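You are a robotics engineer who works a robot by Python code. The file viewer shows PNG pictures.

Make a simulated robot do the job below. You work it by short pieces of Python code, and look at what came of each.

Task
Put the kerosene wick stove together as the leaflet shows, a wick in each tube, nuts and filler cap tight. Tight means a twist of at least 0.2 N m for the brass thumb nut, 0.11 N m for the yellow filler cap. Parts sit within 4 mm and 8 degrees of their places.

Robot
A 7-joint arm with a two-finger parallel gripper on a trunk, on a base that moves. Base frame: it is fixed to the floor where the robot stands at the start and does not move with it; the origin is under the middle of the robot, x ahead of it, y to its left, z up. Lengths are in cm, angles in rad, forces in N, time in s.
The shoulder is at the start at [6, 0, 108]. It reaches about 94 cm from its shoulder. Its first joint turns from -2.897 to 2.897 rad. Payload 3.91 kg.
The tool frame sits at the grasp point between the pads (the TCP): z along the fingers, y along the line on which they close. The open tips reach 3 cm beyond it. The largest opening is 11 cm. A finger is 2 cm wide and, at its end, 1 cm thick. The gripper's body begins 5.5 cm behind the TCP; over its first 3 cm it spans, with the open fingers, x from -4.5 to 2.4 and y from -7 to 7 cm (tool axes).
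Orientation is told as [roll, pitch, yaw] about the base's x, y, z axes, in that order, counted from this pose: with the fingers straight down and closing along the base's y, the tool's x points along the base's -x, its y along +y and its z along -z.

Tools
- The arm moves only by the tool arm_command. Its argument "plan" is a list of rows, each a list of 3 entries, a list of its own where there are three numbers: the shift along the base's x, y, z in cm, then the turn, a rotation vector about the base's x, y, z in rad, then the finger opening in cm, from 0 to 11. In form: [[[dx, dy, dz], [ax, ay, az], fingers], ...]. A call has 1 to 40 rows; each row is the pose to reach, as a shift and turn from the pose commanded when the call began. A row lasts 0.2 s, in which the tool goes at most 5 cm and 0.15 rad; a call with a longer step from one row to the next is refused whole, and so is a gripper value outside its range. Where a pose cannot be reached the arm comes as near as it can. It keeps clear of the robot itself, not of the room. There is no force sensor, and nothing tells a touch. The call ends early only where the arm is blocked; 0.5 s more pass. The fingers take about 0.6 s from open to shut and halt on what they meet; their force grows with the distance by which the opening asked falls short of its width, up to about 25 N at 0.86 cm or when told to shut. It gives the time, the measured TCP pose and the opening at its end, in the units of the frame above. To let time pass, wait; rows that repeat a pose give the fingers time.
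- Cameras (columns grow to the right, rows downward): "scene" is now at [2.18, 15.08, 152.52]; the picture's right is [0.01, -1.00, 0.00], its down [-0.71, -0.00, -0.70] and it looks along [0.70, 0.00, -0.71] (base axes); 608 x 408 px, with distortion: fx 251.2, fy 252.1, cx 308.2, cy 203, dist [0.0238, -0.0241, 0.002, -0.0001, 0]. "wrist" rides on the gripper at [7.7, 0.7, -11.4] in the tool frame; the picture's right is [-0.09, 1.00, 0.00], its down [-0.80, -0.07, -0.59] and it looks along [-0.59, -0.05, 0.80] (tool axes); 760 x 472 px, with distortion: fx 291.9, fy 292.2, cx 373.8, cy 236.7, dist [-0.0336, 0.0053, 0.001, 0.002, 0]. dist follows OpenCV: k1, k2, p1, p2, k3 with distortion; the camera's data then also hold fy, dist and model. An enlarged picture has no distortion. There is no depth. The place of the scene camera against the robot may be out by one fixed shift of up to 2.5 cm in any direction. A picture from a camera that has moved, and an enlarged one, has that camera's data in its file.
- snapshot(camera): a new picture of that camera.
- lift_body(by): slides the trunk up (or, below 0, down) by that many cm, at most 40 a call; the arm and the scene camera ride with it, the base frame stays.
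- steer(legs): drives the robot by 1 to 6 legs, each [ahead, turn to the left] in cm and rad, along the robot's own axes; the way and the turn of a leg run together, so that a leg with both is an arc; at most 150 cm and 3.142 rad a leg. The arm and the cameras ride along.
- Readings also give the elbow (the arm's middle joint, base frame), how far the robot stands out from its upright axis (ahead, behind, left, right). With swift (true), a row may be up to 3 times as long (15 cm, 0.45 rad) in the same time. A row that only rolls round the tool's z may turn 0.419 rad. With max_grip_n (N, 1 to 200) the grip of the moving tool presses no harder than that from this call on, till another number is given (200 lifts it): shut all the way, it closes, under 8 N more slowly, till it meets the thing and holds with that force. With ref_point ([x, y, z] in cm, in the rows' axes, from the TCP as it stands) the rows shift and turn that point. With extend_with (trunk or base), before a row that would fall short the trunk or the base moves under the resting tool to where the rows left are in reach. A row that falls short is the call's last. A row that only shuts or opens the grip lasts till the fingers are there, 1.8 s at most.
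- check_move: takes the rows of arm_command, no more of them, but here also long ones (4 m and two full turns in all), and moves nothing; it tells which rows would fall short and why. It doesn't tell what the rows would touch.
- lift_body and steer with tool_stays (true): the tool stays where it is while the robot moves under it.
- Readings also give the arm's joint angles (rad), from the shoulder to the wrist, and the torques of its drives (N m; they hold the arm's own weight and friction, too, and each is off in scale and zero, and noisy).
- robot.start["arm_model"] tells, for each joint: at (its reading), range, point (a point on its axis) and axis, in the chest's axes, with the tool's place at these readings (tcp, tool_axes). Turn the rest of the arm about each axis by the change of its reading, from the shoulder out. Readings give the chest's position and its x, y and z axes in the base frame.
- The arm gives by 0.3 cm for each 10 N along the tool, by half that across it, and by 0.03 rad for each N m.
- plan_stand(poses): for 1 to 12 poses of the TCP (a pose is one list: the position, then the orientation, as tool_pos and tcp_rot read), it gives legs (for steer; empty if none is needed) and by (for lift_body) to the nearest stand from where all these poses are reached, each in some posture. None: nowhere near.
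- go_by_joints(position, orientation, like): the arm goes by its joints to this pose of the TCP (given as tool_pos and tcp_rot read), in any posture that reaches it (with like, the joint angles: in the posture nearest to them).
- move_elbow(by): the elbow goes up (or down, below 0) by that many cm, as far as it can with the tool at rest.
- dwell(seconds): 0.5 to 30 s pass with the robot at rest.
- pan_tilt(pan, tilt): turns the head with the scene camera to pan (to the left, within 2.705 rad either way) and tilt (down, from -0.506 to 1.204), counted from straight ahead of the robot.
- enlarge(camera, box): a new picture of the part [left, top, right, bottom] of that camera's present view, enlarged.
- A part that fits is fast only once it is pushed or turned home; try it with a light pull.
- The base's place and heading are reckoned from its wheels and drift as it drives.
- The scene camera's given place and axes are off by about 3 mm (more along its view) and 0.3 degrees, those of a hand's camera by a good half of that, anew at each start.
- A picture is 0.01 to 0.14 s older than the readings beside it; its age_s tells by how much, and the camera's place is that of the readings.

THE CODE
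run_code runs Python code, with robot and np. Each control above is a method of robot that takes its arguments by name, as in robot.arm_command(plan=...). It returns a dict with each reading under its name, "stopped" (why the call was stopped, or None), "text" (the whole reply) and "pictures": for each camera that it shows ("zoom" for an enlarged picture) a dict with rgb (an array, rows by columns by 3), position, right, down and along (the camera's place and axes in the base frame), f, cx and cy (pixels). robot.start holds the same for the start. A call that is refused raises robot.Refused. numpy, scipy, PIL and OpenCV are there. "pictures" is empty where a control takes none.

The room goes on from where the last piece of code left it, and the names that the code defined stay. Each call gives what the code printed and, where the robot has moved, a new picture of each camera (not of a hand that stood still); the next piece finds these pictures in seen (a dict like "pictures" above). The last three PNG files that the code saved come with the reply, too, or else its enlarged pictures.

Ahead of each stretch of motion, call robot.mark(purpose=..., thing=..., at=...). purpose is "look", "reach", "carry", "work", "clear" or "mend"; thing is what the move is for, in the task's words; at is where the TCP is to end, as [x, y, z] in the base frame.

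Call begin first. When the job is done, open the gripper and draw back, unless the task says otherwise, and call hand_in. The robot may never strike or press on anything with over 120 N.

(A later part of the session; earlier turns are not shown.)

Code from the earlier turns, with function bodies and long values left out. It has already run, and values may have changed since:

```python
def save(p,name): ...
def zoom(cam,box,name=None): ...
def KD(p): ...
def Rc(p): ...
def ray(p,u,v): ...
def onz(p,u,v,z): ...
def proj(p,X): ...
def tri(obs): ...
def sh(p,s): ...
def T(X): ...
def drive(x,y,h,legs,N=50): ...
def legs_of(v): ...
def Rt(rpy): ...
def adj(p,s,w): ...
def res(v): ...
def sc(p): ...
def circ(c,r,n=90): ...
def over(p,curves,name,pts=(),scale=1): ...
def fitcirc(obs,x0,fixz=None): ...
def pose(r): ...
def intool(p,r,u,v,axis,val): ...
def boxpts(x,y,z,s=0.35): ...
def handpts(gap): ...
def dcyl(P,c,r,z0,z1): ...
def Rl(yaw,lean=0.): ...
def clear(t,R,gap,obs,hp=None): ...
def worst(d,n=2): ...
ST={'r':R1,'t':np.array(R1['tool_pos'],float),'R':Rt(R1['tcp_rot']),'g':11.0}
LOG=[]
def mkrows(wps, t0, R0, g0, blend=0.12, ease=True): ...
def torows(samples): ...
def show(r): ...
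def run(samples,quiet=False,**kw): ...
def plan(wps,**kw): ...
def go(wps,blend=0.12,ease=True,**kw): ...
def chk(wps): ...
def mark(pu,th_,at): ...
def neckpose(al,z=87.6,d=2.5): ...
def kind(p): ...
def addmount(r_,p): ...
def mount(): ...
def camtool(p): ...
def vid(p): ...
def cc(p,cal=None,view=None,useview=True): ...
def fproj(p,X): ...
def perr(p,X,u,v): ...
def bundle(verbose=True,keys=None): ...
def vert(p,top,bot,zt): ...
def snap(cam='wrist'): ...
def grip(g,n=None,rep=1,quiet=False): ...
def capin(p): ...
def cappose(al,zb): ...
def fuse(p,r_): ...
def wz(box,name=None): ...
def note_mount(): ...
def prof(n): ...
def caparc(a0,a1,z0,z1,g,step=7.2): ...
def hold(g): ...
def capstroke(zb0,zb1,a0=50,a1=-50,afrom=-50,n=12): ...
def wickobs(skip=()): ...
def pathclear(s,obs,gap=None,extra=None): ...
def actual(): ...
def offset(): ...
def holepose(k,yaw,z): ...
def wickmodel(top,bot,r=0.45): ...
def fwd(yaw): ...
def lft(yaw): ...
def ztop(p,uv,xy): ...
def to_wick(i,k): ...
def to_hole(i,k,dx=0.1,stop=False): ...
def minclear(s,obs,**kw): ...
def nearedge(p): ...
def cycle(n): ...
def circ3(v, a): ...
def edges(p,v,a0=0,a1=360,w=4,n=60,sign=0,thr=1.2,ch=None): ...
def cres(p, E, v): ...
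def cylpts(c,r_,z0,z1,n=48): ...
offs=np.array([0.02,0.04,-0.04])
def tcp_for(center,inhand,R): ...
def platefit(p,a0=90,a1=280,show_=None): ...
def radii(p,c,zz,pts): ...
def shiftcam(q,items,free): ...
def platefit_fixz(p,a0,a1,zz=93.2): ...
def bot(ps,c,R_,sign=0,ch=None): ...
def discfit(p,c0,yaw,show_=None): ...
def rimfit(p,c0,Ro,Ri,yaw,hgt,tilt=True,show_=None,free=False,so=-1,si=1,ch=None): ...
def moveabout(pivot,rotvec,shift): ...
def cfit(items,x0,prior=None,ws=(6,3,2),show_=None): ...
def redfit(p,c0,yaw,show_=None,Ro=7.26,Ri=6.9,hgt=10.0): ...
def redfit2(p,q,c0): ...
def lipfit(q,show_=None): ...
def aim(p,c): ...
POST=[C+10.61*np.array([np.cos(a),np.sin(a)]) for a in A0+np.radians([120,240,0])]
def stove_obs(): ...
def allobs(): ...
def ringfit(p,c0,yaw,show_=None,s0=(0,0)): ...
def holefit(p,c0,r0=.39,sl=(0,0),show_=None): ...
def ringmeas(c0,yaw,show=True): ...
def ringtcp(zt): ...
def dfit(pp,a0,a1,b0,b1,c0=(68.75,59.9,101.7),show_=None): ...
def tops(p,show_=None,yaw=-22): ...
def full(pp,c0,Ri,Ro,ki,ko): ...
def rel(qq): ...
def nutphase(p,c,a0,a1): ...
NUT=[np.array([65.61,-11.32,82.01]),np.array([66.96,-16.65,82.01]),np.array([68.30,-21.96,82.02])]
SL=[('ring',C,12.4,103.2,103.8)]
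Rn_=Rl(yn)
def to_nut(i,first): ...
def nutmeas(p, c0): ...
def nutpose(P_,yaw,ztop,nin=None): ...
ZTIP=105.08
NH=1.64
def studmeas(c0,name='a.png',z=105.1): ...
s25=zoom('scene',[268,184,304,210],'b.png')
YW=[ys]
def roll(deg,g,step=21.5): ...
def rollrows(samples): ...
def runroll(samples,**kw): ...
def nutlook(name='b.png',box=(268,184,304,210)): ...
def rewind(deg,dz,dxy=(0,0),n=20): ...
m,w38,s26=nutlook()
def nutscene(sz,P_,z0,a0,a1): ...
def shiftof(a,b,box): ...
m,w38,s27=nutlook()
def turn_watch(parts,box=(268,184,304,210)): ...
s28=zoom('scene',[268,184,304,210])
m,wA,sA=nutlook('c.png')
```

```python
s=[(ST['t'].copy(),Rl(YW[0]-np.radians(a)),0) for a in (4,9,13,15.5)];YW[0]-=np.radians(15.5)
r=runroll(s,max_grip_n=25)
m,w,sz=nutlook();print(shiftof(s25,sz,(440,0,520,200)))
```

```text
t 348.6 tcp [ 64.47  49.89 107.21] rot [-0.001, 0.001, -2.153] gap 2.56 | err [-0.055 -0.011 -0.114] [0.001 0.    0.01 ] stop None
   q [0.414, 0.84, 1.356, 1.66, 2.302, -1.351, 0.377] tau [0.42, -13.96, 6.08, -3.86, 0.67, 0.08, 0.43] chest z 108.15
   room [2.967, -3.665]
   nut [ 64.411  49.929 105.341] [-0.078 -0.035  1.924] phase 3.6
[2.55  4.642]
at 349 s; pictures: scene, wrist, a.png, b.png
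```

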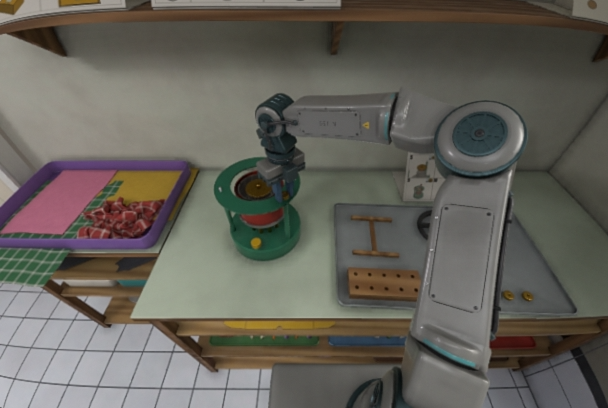

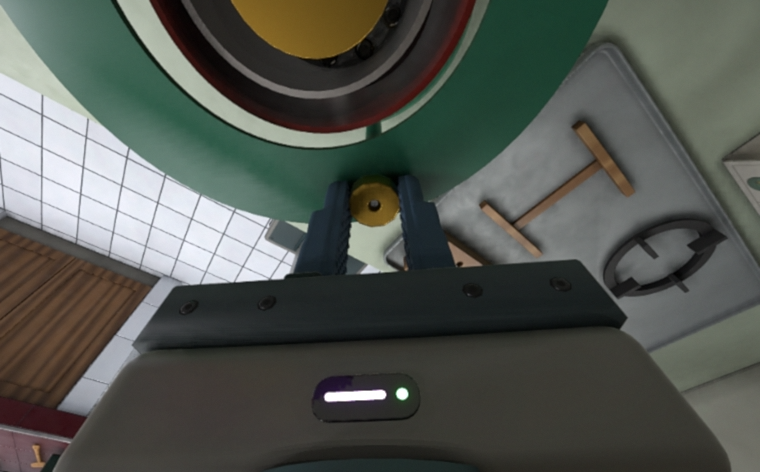

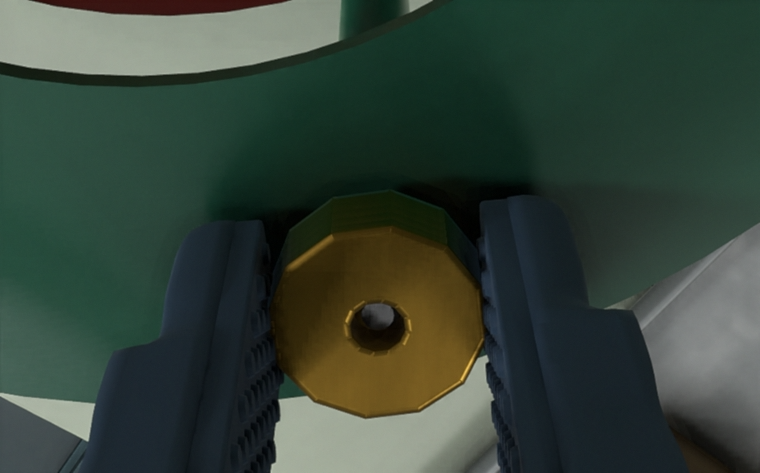

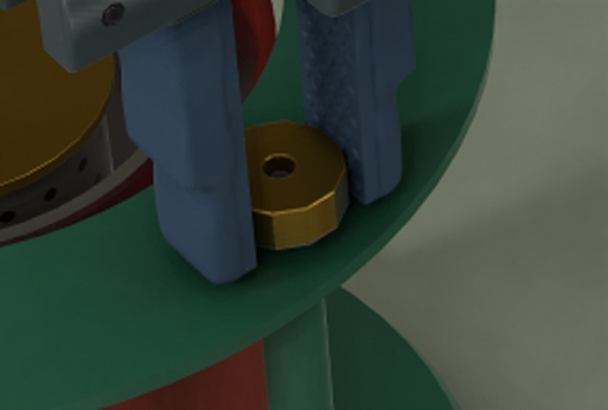

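```python
import inspect
for i,l in enumerate(LOG[-22:]): print(l['clock'],l['tool_pos'],l['tcp_rot'],l['finger_gap'],l['joint angles'])
p=robot.snapshot(camera='scene')['pictures']['scene'];save(p,'a.png')
```

```text
289.4 [68.74, 59.73, 104.81] [0.0, 0.0, -0.379] 3.16 [0.033, 0.916, 1.044, 1.264, 2.367, -1.374, -1.511]
291.2 [68.68, 59.75, 104.91] [0.0, 0.0, -0.379] 1.31 [0.033, 0.918, 1.044, 1.26, 2.365, -1.375, -1.511]
291.8 [68.61, 59.8, 105.04] [0.0, 0.0, -0.379] 2.42 [0.033, 0.916, 1.045, 1.265, 2.367, -1.374, -1.51]
297.7 [65.64, -11.31, 83.86] [0.002, 0.001, -0.538] 3.76 [1.539, 0.983, 0.874, 1.897, 2.08, -0.819, -2.384]
298.7 [65.65, -11.32, 83.91] [0.002, 0.001, -0.538] 2.55 [1.539, 0.983, 0.876, 1.897, 2.082, -0.82, -2.386]
304.2 [64.68, 49.9, 111.59] [0.002, -0.003, 0.899] 2.55 [0.429, 0.848, 1.459, 1.581, 2.299, -1.477, -2.677]
305.7 [64.67, 50.08, 108.27] [0.002, 0.0, 0.897] 2.55 [0.422, 0.88, 1.426, 1.637, 2.26, -1.415, -2.646]
306.1 [64.64, 50.03, 107.89] [0.0, -0.001, 0.897] 2.55 [0.422, 0.881, 1.422, 1.644, 2.257, -1.408, -2.641]
306.6 [64.67, 49.89, 107.7] [0.0, 0.0, 0.897] 2.55 [0.422, 0.885, 1.421, 1.646, 2.253, -1.407, -2.641]
306.9 [64.66, 49.89, 107.69] [-0.001, -0.004, 0.897] 2.55 [0.424, 0.885, 1.421, 1.648, 2.251, -1.403, -2.641]
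311.1 [64.57, 50.1, 107.51] [0.0, -0.003, 1.421] 2.55 [0.182, 0.543, 0.848, 1.648, 2.705, -1.15, 2.782]
316.0 [64.6, 49.96, 107.31] [0.001, 0.001, 0.902] 2.56 [0.415, 1.22, 1.751, 1.646, 1.941, -1.716, -2.47]
320.0 [64.62, 50.05, 107.29] [0.002, 0.001, 1.416] 2.51 [0.15, 0.534, 0.801, 1.649, 2.73, -1.136, 2.768]
324.7 [64.67, 49.96, 107.36] [0.002, 0.001, 0.902] 2.51 [0.41, 1.246, 1.772, 1.646, 1.918, -1.737, -2.459]
328.7 [64.66, 50.14, 107.33] [0.001, 0.002, 1.423] 2.51 [0.168, 0.543, 0.827, 1.649, 2.712, -1.143, 2.779]
333.6 [64.68, 50.09, 107.36] [-0.001, 0.003, 0.903] 2.55 [0.417, 1.216, 1.742, 1.651, 1.939, -1.705, -2.468]
335.6 [64.6, 49.8, 107.3] [-0.003, -0.001, -1.026] 2.54 [0.433, 0.974, 1.503, 1.651, 2.166, -1.473, -0.661]
337.5 [64.42, 49.93, 107.28] [0.001, -0.004, -2.946] 2.54 [0.344, 0.698, 1.161, 1.653, 2.471, -1.248, 1.049]
339.4 [64.61, 50.09, 107.24] [0.0, -0.004, 1.42] 2.54 [0.141, 0.525, 0.782, 1.653, 2.742, -1.127, 2.758]
344.5 [64.61, 50.04, 107.23] [-0.001, 0.002, 0.9] 2.54 [0.415, 1.237, 1.761, 1.653, 1.923, -1.724, -2.459]
347.4 [64.61, 50.05, 107.2] [-0.002, 0.002, -1.892] 2.58 [0.422, 0.885, 1.405, 1.656, 2.255, -1.388, 0.145]
348.6 [64.47, 49.89, 107.21] [-0.001, 0.001, -2.153] 2.56 [0.414, 0.84, 1.356, 1.66, 2.302, -1.351, 0.377]
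at 349 s; pictures: a.png
```

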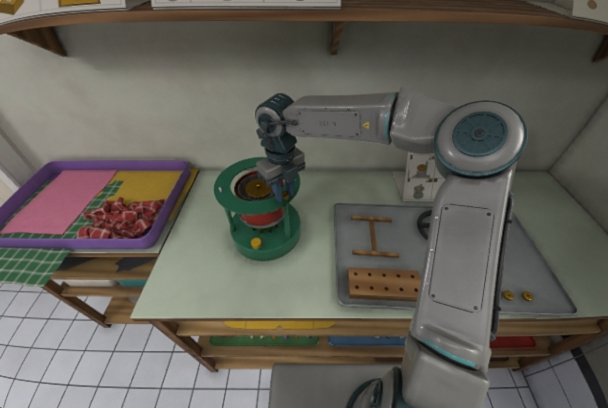

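```python
p0=ST['t'].copy();R0=ST['R']
mark('clear','brass thumb nut',p0+[0,0,4])
grip(3.3)
first=[(p0+[0,0,3.6],R0,3.3,2.2),(p0+[0.3,-6,5.0],Rl(-1.95),3.6)]
wps,g=to_nut(1,first)
s=plan(wps);print(len(s),minclear(s[2:],[o for o in allobs() if o[0] not in('post1','stud1')]))
mark('reach','second brass thumb nut',g)
run(s)
P=note_mount();w=wz([320,150,430,240]);m=nutmeas(w,NUT[1]);print(m);save(w,'a.png')
sz=zoom('scene',[215,150,315,220],'b.png')
```

```text
t 349.5 tcp [ 64.43  49.99 107.39] rot [0.0, 0.002, -2.163] gap 3.34 | err [-0.095  0.089  0.066] [ 0.002 -0.001  0.   ] stop None
   q [0.412, 0.838, 1.354, 1.656, 2.304, -1.351, 0.386] tau [0.17, -13.21, 5.61, -3.99, -0.07, 0.06, 0.04] chest z 108.15
27 [('fing-ring', 3.71), ('fing-ring', 4.79), ('fing-ring', 5.99)]
t 355.2 tcp [ 66.91 -16.65  83.92] rot [0.001, -0.002, -0.544] gap 3.81 | err [ 0.    0.   -0.04] [-0.    -0.002 -0.005] stop None
   q [1.782, 1.529, 1.456, 1.737, 1.593, -1.45, -2.361] tau [0.19, -15.61, 7.5, -0.46, -0.18, 0.08, -0.01] chest z 107.35
(array([ 66.838, -16.698,  82.01 ]), array([ 0.009, -0.068,  1.926]), np.float64(1.3064708621337437), np.float64(0.13532747647441568), np.float64(0.0019719575146570634))
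at 355 s; pictures: scene, wrist, a.png, b.png
```

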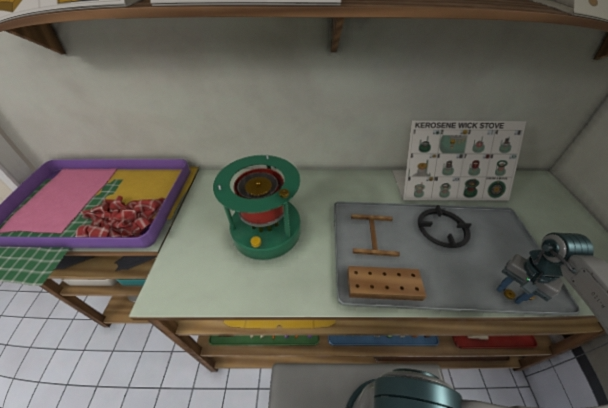

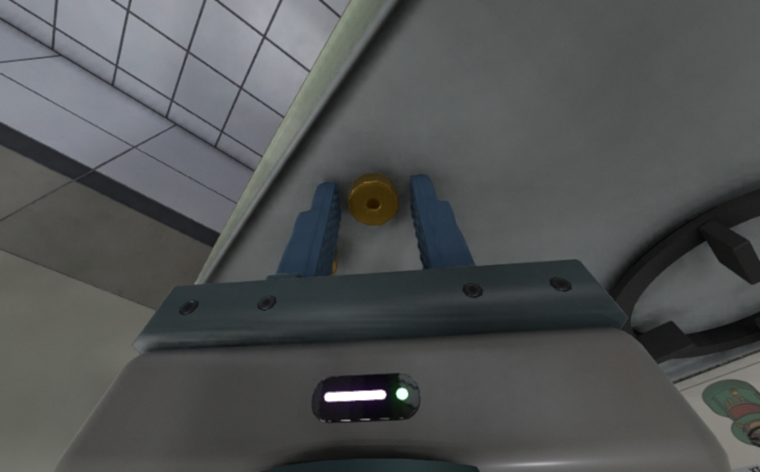

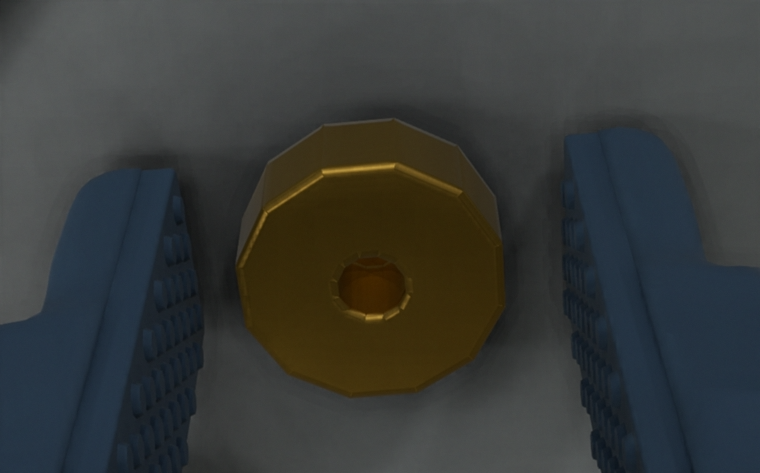

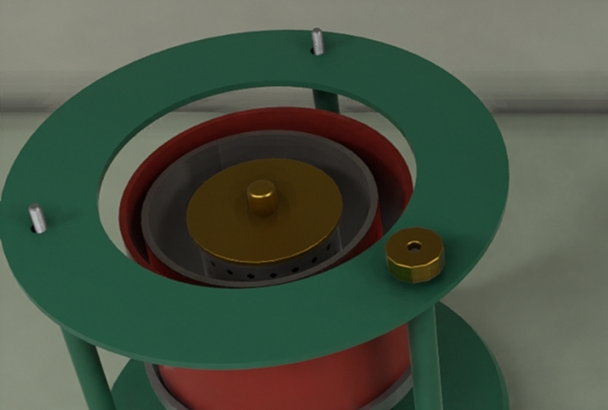

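```python
TRV=[zoom('scene',[405,195,485,255],'b.png')]
LF=zoom('scene',[455,172,515,204],'c.png')
mark('reach','second brass thumb nut',ST['t'])
grip(0,20)
P=note_mount();w=wz([320,150,430,240]);m=nutmeas(w,NUT[1]);print(m);NIN=m[1];save(w,'a.png');TRV.append(P)
for k,ys in [(0,1.1),(2,0.85)]:
    t1,R1=nutpose(POST[k],ys,ZTIP+NH+2.9)
    chk([(ST['t']+[0,0,10],Rn_),(np.array([66,30,112]),Rl(0.4)),(t1,R1),(t1-[0,0,4.4],R1)])
```

```text
t 356.0 tcp [ 67.02 -16.58  83.96] rot [-0.001, -0.001, -0.54] gap 2.54 | err [ 0.11  0.07 -0.  ] [-0.001 -0.    -0.001] stop None
   q [1.782, 1.527, 1.456, 1.737, 1.593, -1.45, -2.361] tau [0.12, -15.86, 7.48, -0.56, -0.06, -0.03, 0.02] chest z 107.35
(array([ 66.961, -16.577,  82.01 ]), array([ 0.034, -0.02 ,  1.972]), np.float64(1.3059692949554043), np.float64(-0.14746640093090946), np.float64(0.0019683196294062455))
every row is in reach
would fall short: row 3, 4 (row 3: joint 7 at its end (1 is at the shoulder); short by 1.7 cm and 0.017 rad; another posture of the arm reaches the last pose; with extend_with the robot looks for a place from which the rows are in reach)
at 356 s; pictures: scene, wrist, b.png, c.png, a.png
```

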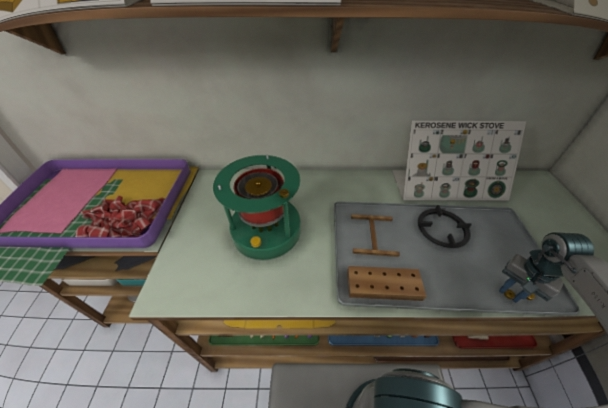

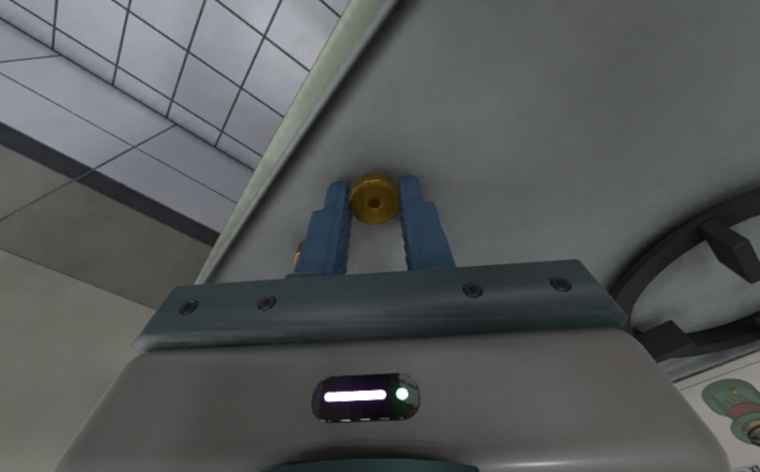

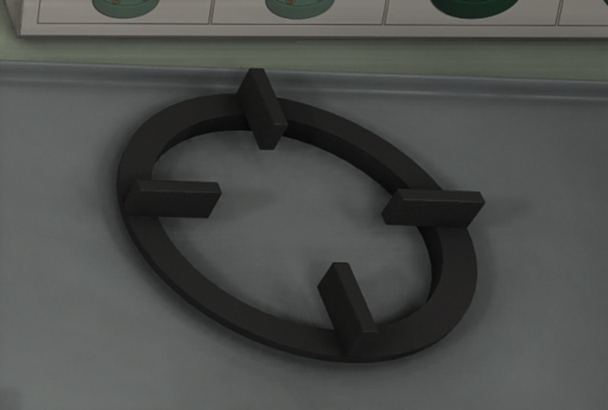

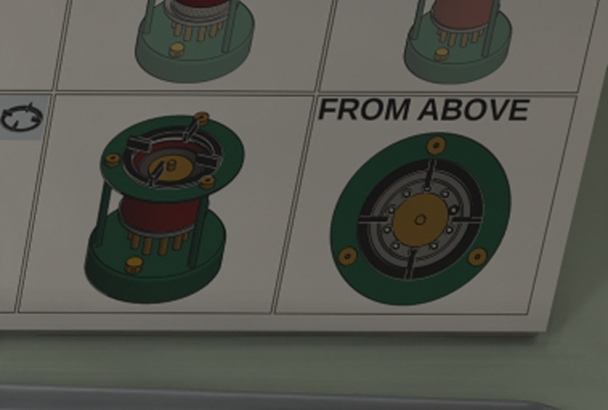

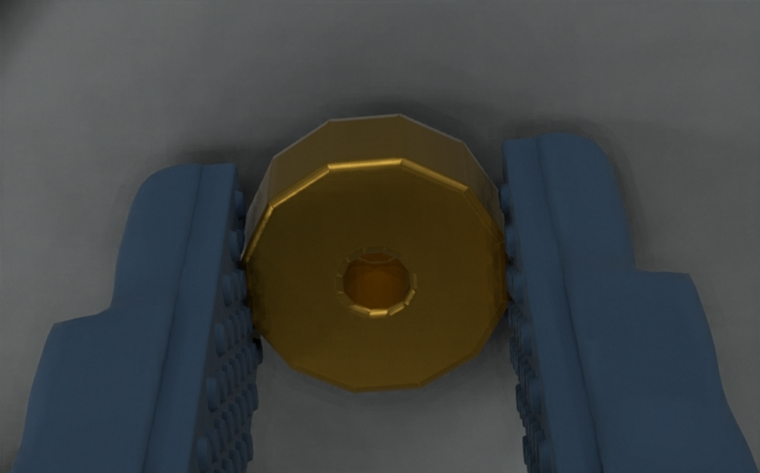

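```python
NIN=np.array([0.015,-0.01,1.94])
SL.append(('nutR',POST[1],1.35,103.7,105.4))
k=0;ys=1.1
t1,R1=nutpose(POST[k],ys,ZTIP+NH+2.9);t1=t1-offs;p0=ST['t']
wps=[(p0+[0,0,4],Rn_,0,2.5),(p0+[0,7,12],Rl(-0.45),0),(np.array([64.5,36,112.2]),Rl(0.55),0),(t1+[0.2,-4,0.5],Rl(1.05),0),(t1,R1,0,2.2)]
s=plan(wps);print(len(s),minclear(s,allobs(),gap=2.6,extra=cylpts([0,0],1.33,1.9,3.6)))
mark('carry','second brass thumb nut',t1)
run(s)
P=note_mount();w=wz([320,130,430,240],'b.png');t,R=camtool(P);m=nutmeas(w,t+R@NIN);print(m,t)
f=studmeas(POST[k]);print(f)
```

```text
28 [('held-stud0', 3.06), ('held-stud0', 3.1), ('held-stud0', 3.12)]
t 361.9 tcp [ 62.35  68.14 111.52] rot [0.0, 0.002, 1.102] gap 2.54 | err [ 0.067 -0.011 -0.08 ] [-0.002  0.001  0.002] stop None
   q [-0.162, 1.145, 1.555, 0.976, 1.939, -1.792, -2.779] tau [0.16, -18.66, 5.45, -1.91, -0.17, 0.01, 0.03] chest z 107.23
(array([ 62.398,  68.127, 109.557]), array([ 0.057, -0.023,  1.94 ]), np.float64(1.3016305187203852), np.float64(-0.5919272770813926), np.float64(0.0031491924635684843)) [ 62.405  68.191 111.497]
(array([62.29 , 68.231]), [(30, 0.4)])
at 362 s; pictures: scene, wrist, b.png, a.png
```

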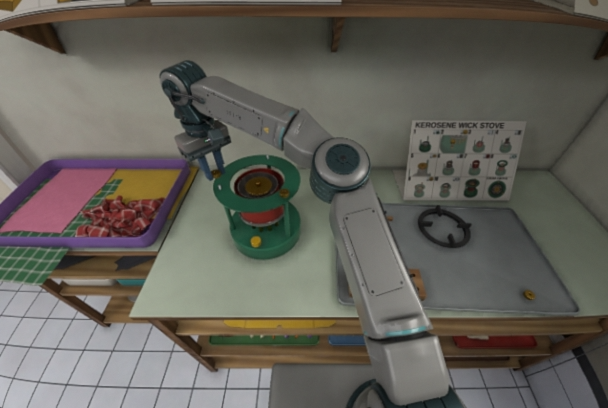

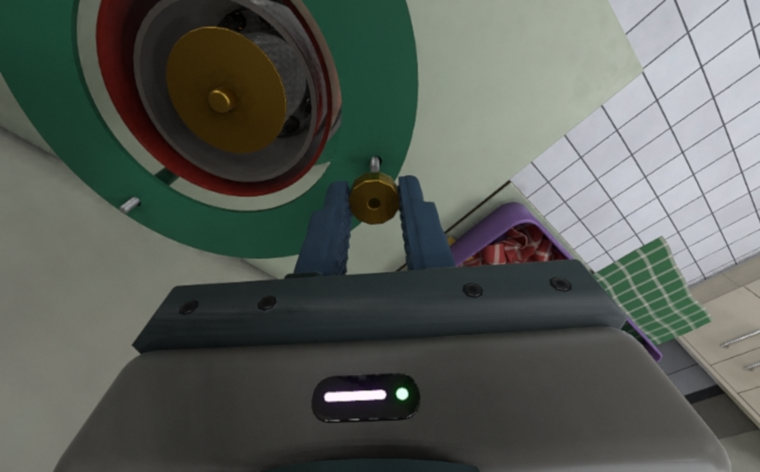

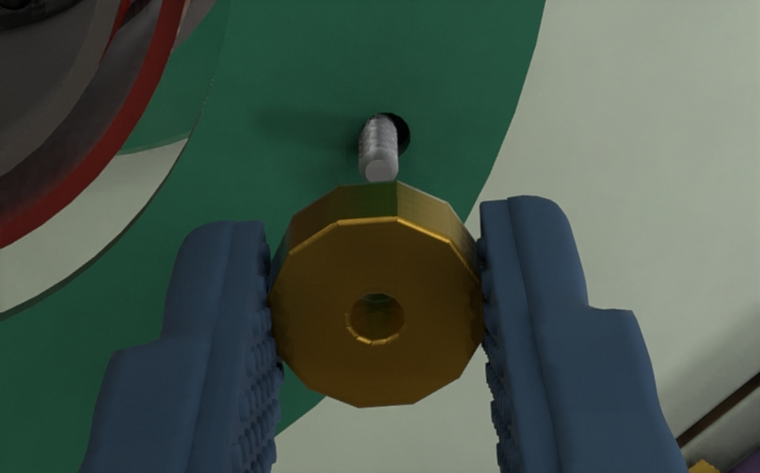

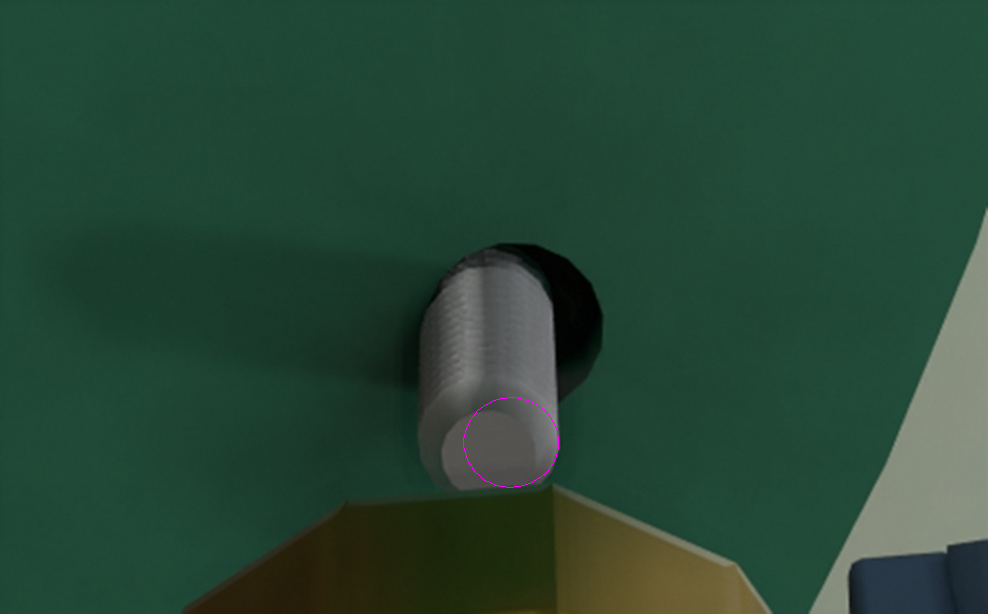

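```python
pz=wz([350,140,400,180]);q=cc(pz);print(pz['rgb'].shape)
sc=988/pz['rgb'].shape[1]
for z in (105.0,105.08,105.15): print(z,onz(q,489/sc,457/sc,z))
print('nut',m[0],'post',POST[0],'cmd',ST['t'])
```

```text
(473, 760, 3)
105.0 [ 62.426  68.274 105.   ]
105.08 [ 62.407  68.244 105.08 ]
105.15 [ 62.391  68.217 105.15 ]
nut [ 62.398  68.127 109.557] post [62.305 68.173] cmd [ 62.283  68.151 111.6  ]
at 362 s; pictures: 563_zoom.png
```

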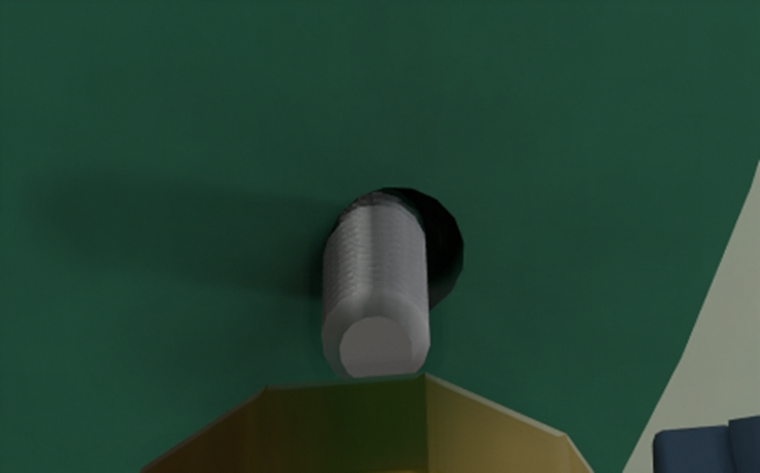

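```python
p0=ST['t'].copy();d=np.array([0.01,0.08,0])
p1=p0+d;p1[2]=107.78
mark('carry','second brass thumb nut',p1)
go([(np.r_[p1[:2],109.2],R1,0,1.6),(p1,R1,0,0.5)])
BOX=(208,178,240,202)
m,w,sz=nutlook(box=BOX)
r=robot.check_move(plan=[[[0,0,0],[0,0,-np.radians(a)],0] for a in (80,160,240,330)]);print(r['text'])
```

```text
t 363.5 tcp [ 62.22  68.3  107.82] rot [0.0, 0.0, 1.102] gap 2.56 | err [-0.073  0.069  0.04 ] [0.    0.    0.002] stop None
   q [-0.131, 1.185, 1.539, 1.061, 1.925, -1.728, -2.742] tau [0.15, -18.66, 6.36, -2.29, -0.2, 0.14, -0.01] chest z 107.22
   nut [ 62.266  68.239 105.88 ] [ 0.058 -0.016  1.94 ] phase -0.3
every row is in reach
at 364 s; pictures: scene, wrist, a.png, b.png
```

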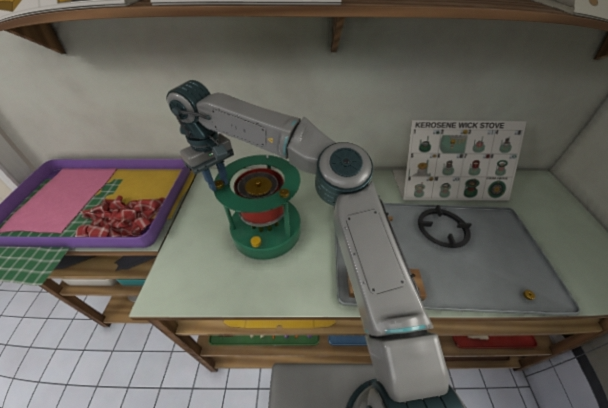

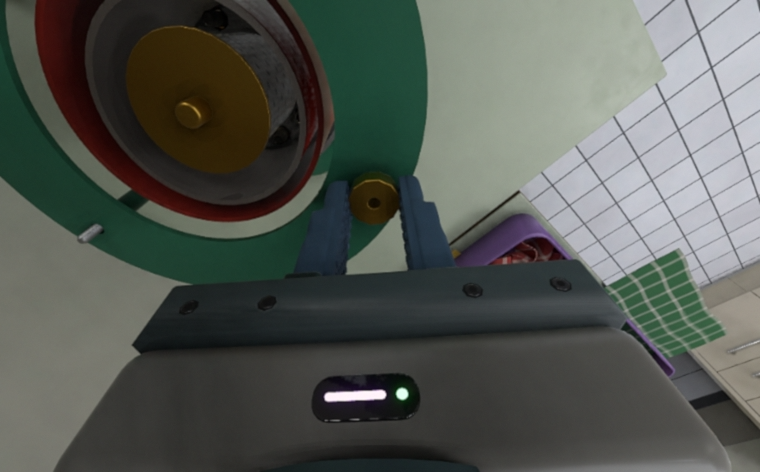

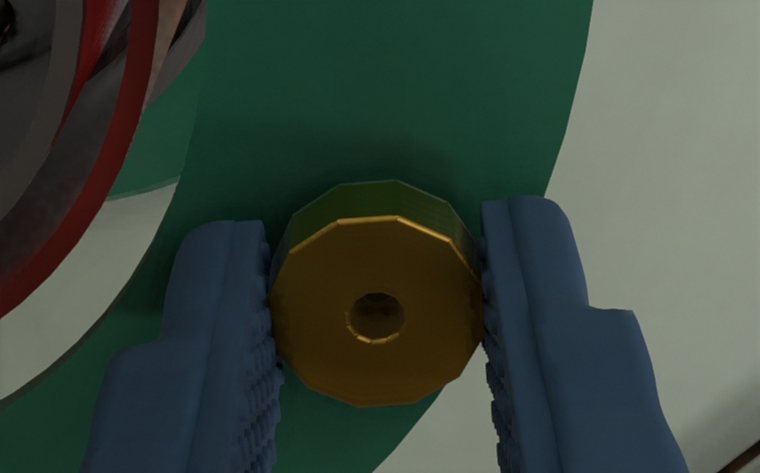

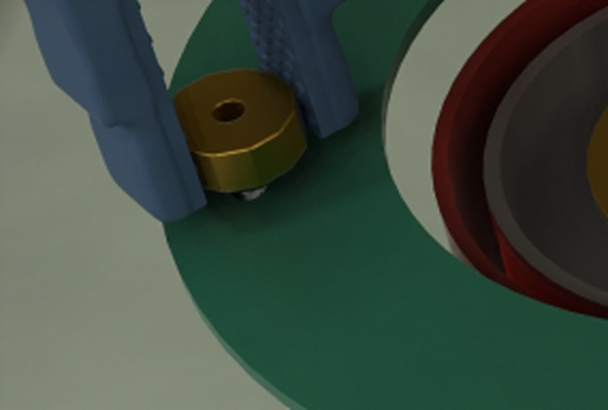

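```python
mark('work','second brass thumb nut',ST['t']-[0,0,0.5])
YW=[ys]
tk=ST['t'].copy();ST['t']=tk-[0,0,0.2];s=roll(-330,0);ST['t']=tk
s=[(s[0][0],R1,0)]+s
runroll(s)
m,w,sz=nutlook(box=BOX)
```

```text
t 367.7 tcp [ 62.26  68.3  107.67] rot [-0.003, -0.003, 1.618] gap 2.54 | err [-0.033  0.069  0.09 ] [ 0.003 -0.003 -0.006] stop None
   q [-0.307, 0.845, 0.756, 1.068, 2.597, -1.408, 2.772] tau [0.86, -16.55, 2.22, -3.95, -0.2, -0.51, -0.01] chest z 107.26
   room [0.349, -5.934]
   nut [ 62.352  68.308 105.749] [ 0.053 -0.023  1.94 ] phase -0.0
at 368 s; pictures: scene, wrist, a.png, b.png
```

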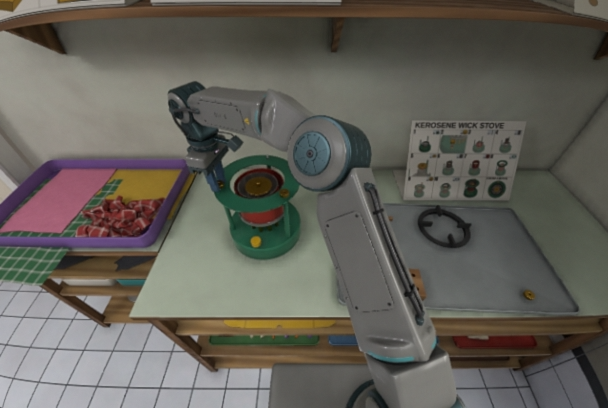

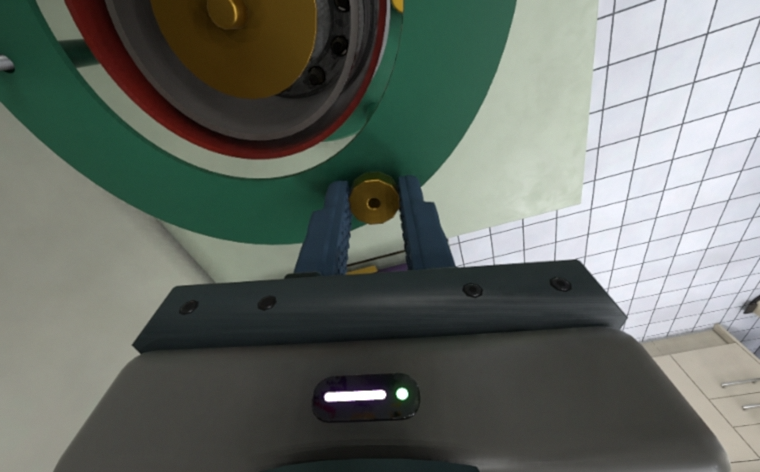

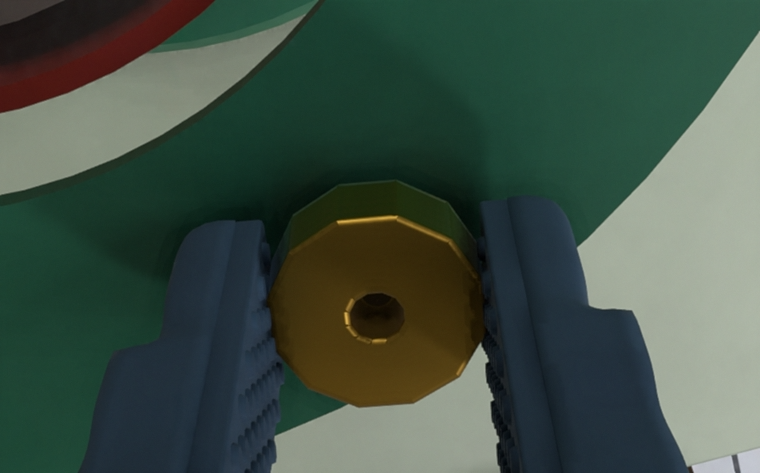

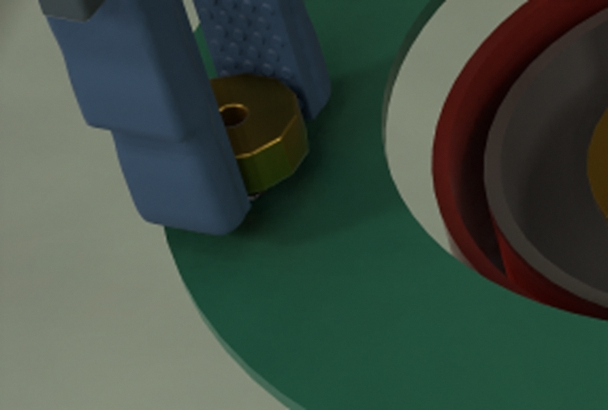

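```python
rewind(330,0.15);m,w,sz=nutlook('c.png',box=BOX)
if abs(m[3])<4 and abs(m[1][0])<0.25:
    runroll(roll(-330,0));m,w,sz=nutlook(box=BOX)
```

```text
t 372.6 tcp [ 62.37  68.23 107.33] rot [0.001, -0.001, 1.104] gap 2.59 | err [ 0.077 -0.001 -0.1  ] [0.001 0.    0.004] stop None
   q [-0.126, 1.196, 1.548, 1.07, 1.913, -1.726, -2.74] tau [1.29, -17.87, 5.73, -1.92, -0.06, -0.41, 0.01] chest z 107.25
   room [6.109, -0.175]
   nut [ 62.448  68.306 105.418] [-0.085 -0.036  1.94 ] phase -0.1
t 377.0 tcp [ 62.32  68.31 107.34] rot [0.004, 0.004, 1.624] gap 2.56 | err [ 0.027  0.079 -0.09 ] [-0.004  0.004  0.   ] stop None
   q [-0.307, 0.855, 0.763, 1.065, 2.587, -1.414, 2.77] tau [0.66, -18.96, 3.88, -5.23, -0.25, 0.26, -0.04] chest z 107.45
   room [0.349, -5.934]
   nut [ 62.404  68.425 105.378] [-0.083 -0.039  1.94 ] phase -0.1
at 377 s; pictures: scene, wrist, c.png, a.png, b.png
```

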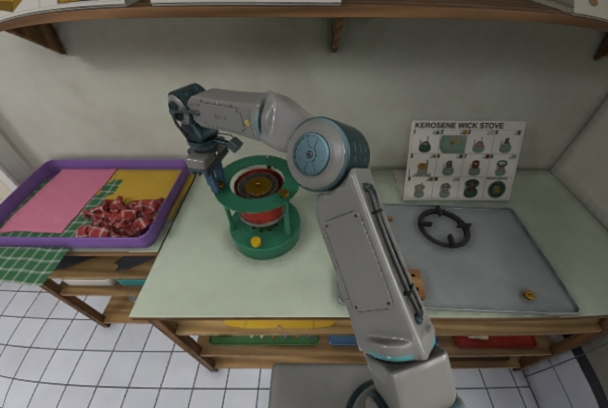

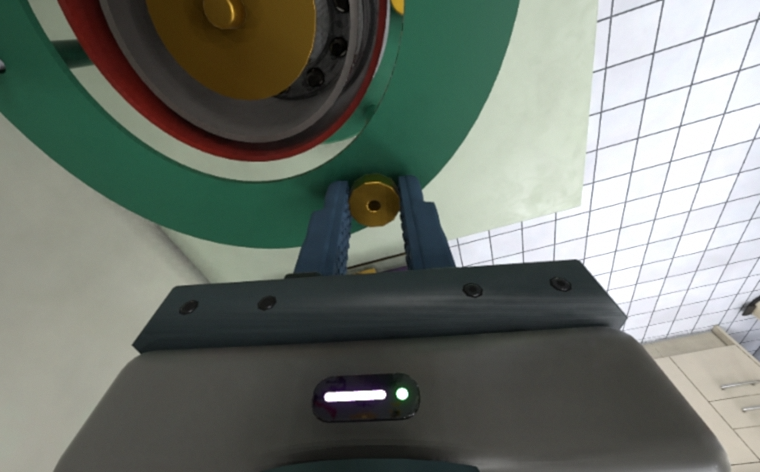

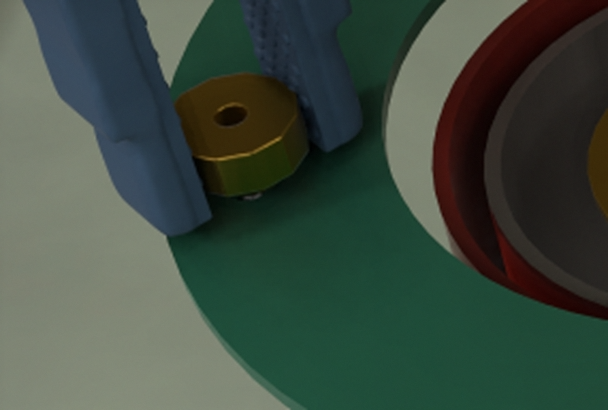

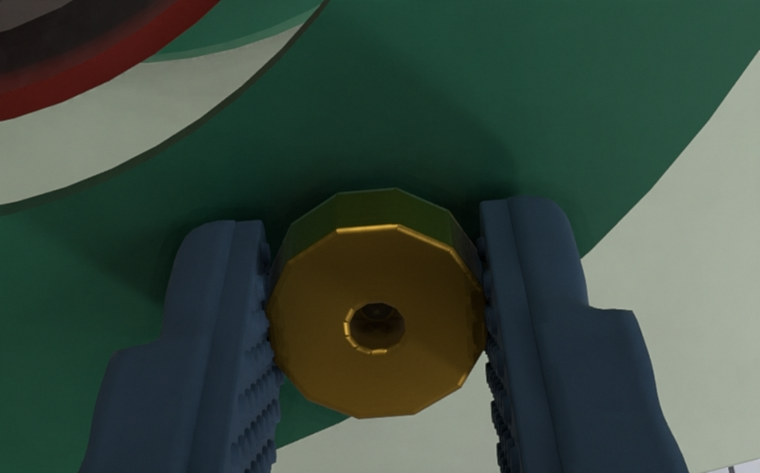

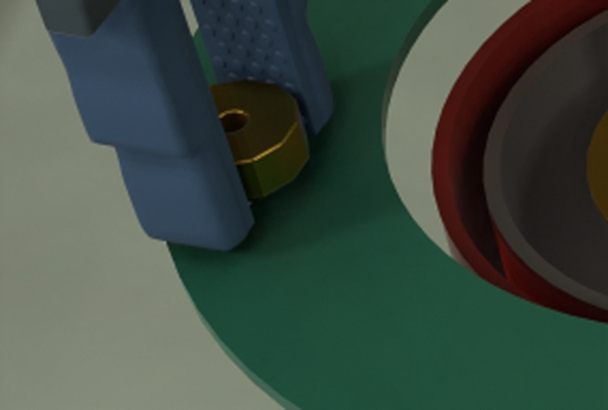

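```python
rewind(330,0.0);m,w,sz=nutlook('c.png',box=BOX)
assert abs(m[3])<4 and abs(m[1][0])<0.3
r=runroll(roll(-330,0));m,w,sz=nutlook(box=BOX)
assert abs(m[3])<3 and r['joint torques'][6]<0.2
rewind(330,0.05);m,w,sz=nutlook('c.png',box=BOX)
assert abs(m[3])<4 and abs(m[1][0])<0.3
turn_watch([330],box=BOX)
```

```text
t 382.6 tcp [ 62.35  68.27 107.49] rot [0.002, 0.001, 1.103] gap 2.56 | err [0.057 0.039 0.06 ] [0.    0.002 0.003] stop None
   q [-0.131, 1.196, 1.55, 1.061, 1.913, -1.733, -2.742] tau [0.41, -16.97, 5.28, -1.2, -0.09, 0.14, 0.08] chest z 107.27
   room [6.109, -0.175]
   nut [ 62.408  68.267 105.523] [ 0.001 -0.023  1.94 ] phase -0.2
t 386.6 tcp [ 62.3   68.24 107.45] rot [0.003, 0.0, 1.62] gap 2.56 | err [0.007 0.009 0.02 ] [-0.     0.003 -0.004] stop None
   q [-0.302, 0.857, 0.775, 1.068, 2.578, -1.414, 2.779] tau [0.45, -18.01, 3.1, -4.58, -0.09, 0.06, 0.02] chest z 107.56
   room [0.349, -5.934]
   nut [ 62.385  68.31  105.52 ] [-0.004 -0.03   1.94 ] phase -0.0
t 391.7 tcp [ 62.34  68.28 107.32] rot [-0.001, 0.002, 1.102] gap 2.56 | err [ 0.047  0.049 -0.06 ] [-0.002  0.     0.002] stop None
   q [-0.133, 1.197, 1.548, 1.059, 1.911, -1.733, -2.742] tau [-0.28, -18.04, 5.94, -1.96, -0.08, 0.18, -0.03] chest z 107.37
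   room [6.109, -0.175]
   nut [ 62.436  68.249 105.4  ] [ 0.029 -0.036  1.94 ] phase -0.0
t 395.6 tcp [ 62.29  68.31 107.22] rot [0.003, 0.0, 1.625] gap 2.56 | err [-0.003  0.079 -0.16 ] [-0.     0.003  0.001] stop None
   q [-0.298, 0.862, 0.782, 1.066, 2.573, -1.415, 2.777] tau [1.72, -19.64, 2.9, -5.61, -0.83, 0.18, 0.01] chest z 107.36
   room [0.349, -5.934]
   nut [ 62.341  68.325 105.286] [ 0.026 -0.035  1.94 ] phase -0.1
free after 330
at 396 s; pictures: scene, wrist, c.png, a.png, b.png
```

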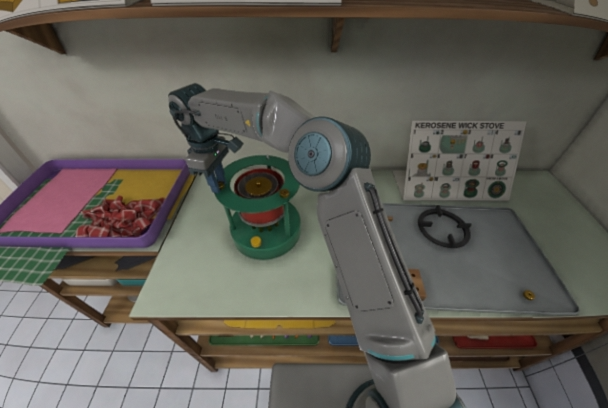

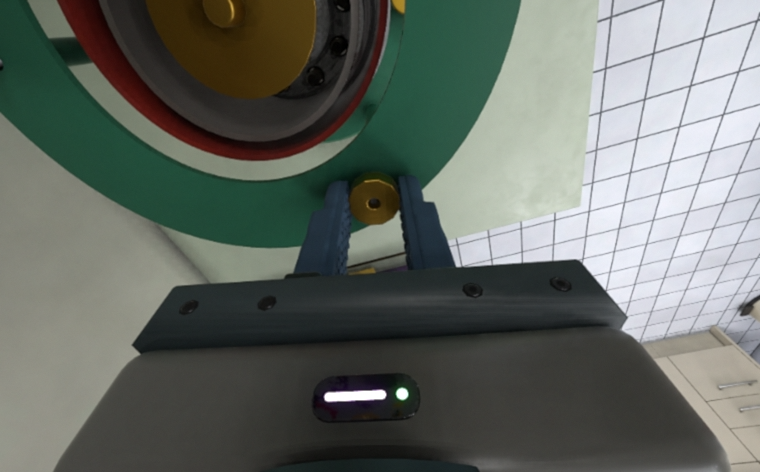

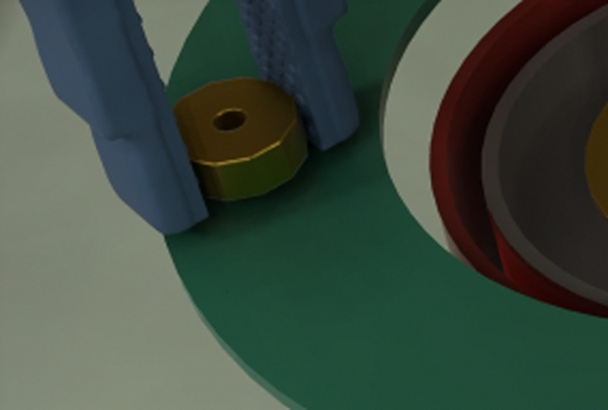

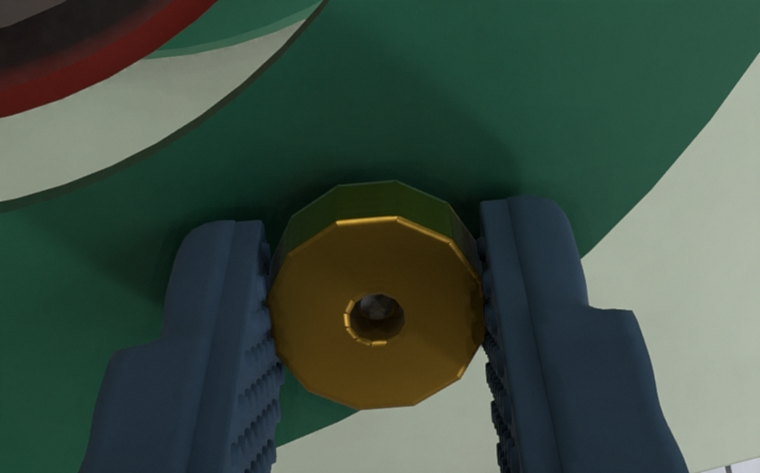

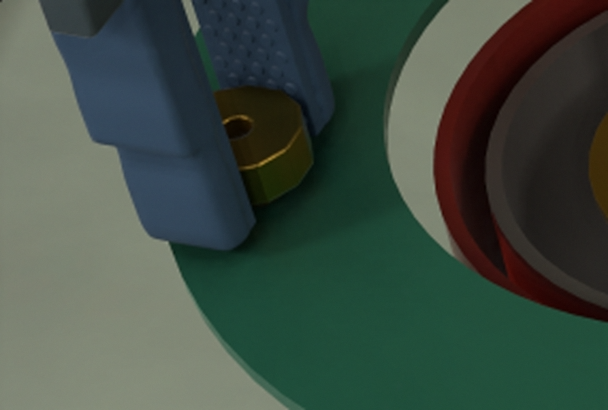

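```python
rewind(330,0.08,n=25);m,w,sz=nutlook('c.png',box=BOX)
assert abs(m[3])<4 and abs(m[1][0])<0.3
turn_watch([125,40,40,40,40,40],box=BOX)
```

```text
t 400.5 tcp [ 62.31  68.26 107.21] rot [0.0, -0.001, 1.1] gap 2.52 | err [ 0.017  0.029 -0.09 ] [ 0.001 -0.    -0.   ] stop None
   q [-0.127, 1.206, 1.56, 1.072, 1.901, -1.733, -2.731] tau [-0.19, -18.15, 5.95, -1.97, -0.11, 0.18, 0.06] chest z 107.28
   room [6.109, -0.175]
   nut [ 62.383  68.302 105.257] [-0.047 -0.033  1.94 ] phase -0.2
t 402.5 tcp [ 62.41  68.14 107.2 ] rot [-0.001, -0.003, -1.076] gap 2.52 | err [ 0.117 -0.091 -0.1  ] [-0.003 -0.001  0.006] stop None
   q [-0.14, 1.089, 1.344, 1.077, 2.096, -1.618, -0.606] tau [-2.43, -19.13, 6.53, -3.02, 0.45, 1.01, 0.18] chest z 107.45
   room [3.84, -2.443]
   nut [ 62.395  68.054 105.247] [-0.052 -0.037  1.94 ] phase 0.2
t 403.6 tcp [ 62.32  68.27 107.15] rot [-0.001, -0.004, -1.777] gap 2.59 | err [ 0.027  0.039 -0.15 ] [-0.004  0.002  0.003] stop None
   q [-0.159, 1.044, 1.248, 1.07, 2.183, -1.574, 0.065] tau [-1.44, -18.65, 5.81, -2.64, 0.98, -0.06, 0.09] chest z 107.45
   room [3.142, -3.142]
   nut [ 62.172  68.125 105.251] [-0.247 -0.05   1.941] phase -8.2
resistance after 165
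at 404 s; pictures: scene, wrist, c.png, a.png, b.png
```

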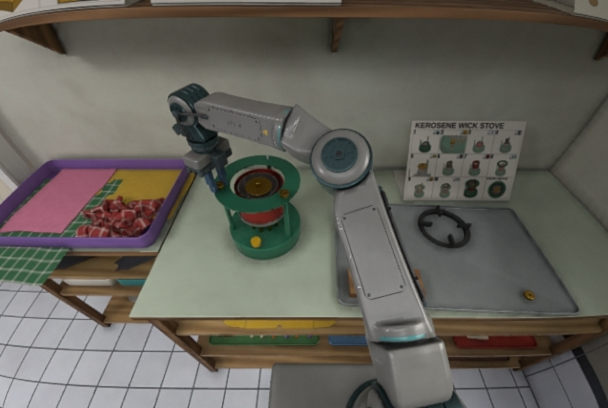

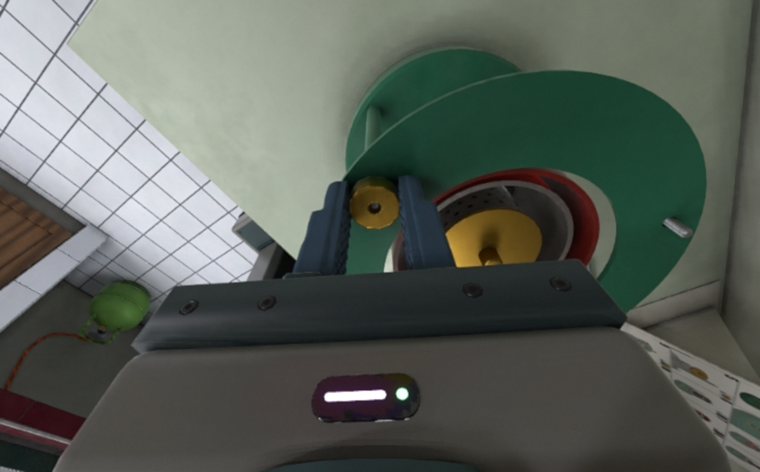

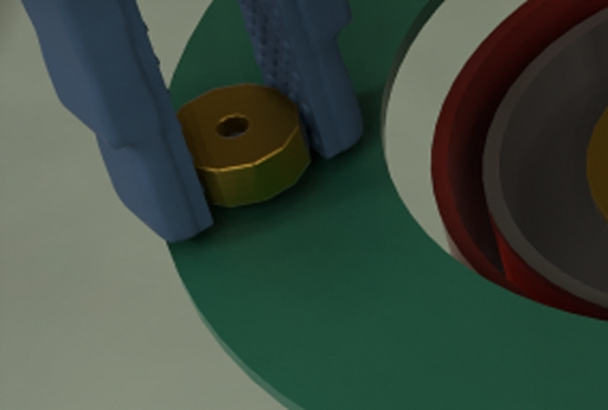

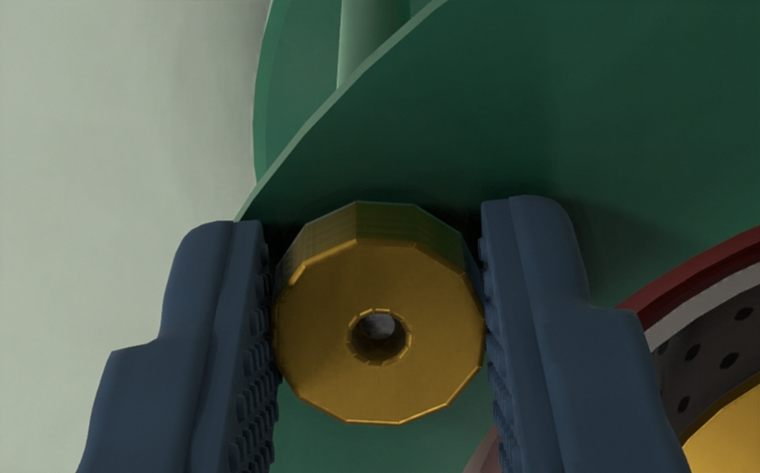

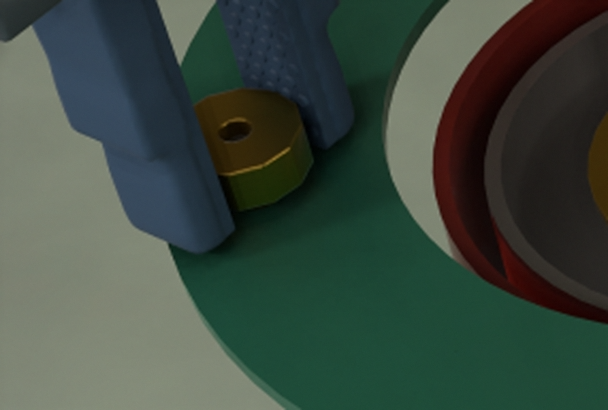

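```python
r=runroll(roll(-12,0));m,w,sz=nutlook(box=BOX)
```

```text
t 404.3 tcp [ 62.36  68.31 107.17] rot [-0.001, -0.004, -1.978] gap 2.57 | err [ 0.067  0.079 -0.13 ] [-0.003  0.003  0.011] stop None
   q [-0.169, 1.03, 1.216, 1.063, 2.208, -1.566, 0.253] tau [-1.21, -19.14, 5.74, -3.5, 0.56, 0.09, 0.32] chest z 107.45
   room [2.967, -3.316]
   nut [ 62.342  68.35  105.235] [-0.022  0.02   1.94 ] phase 1.5
at 404 s; pictures: scene, wrist, a.png, b.png
```

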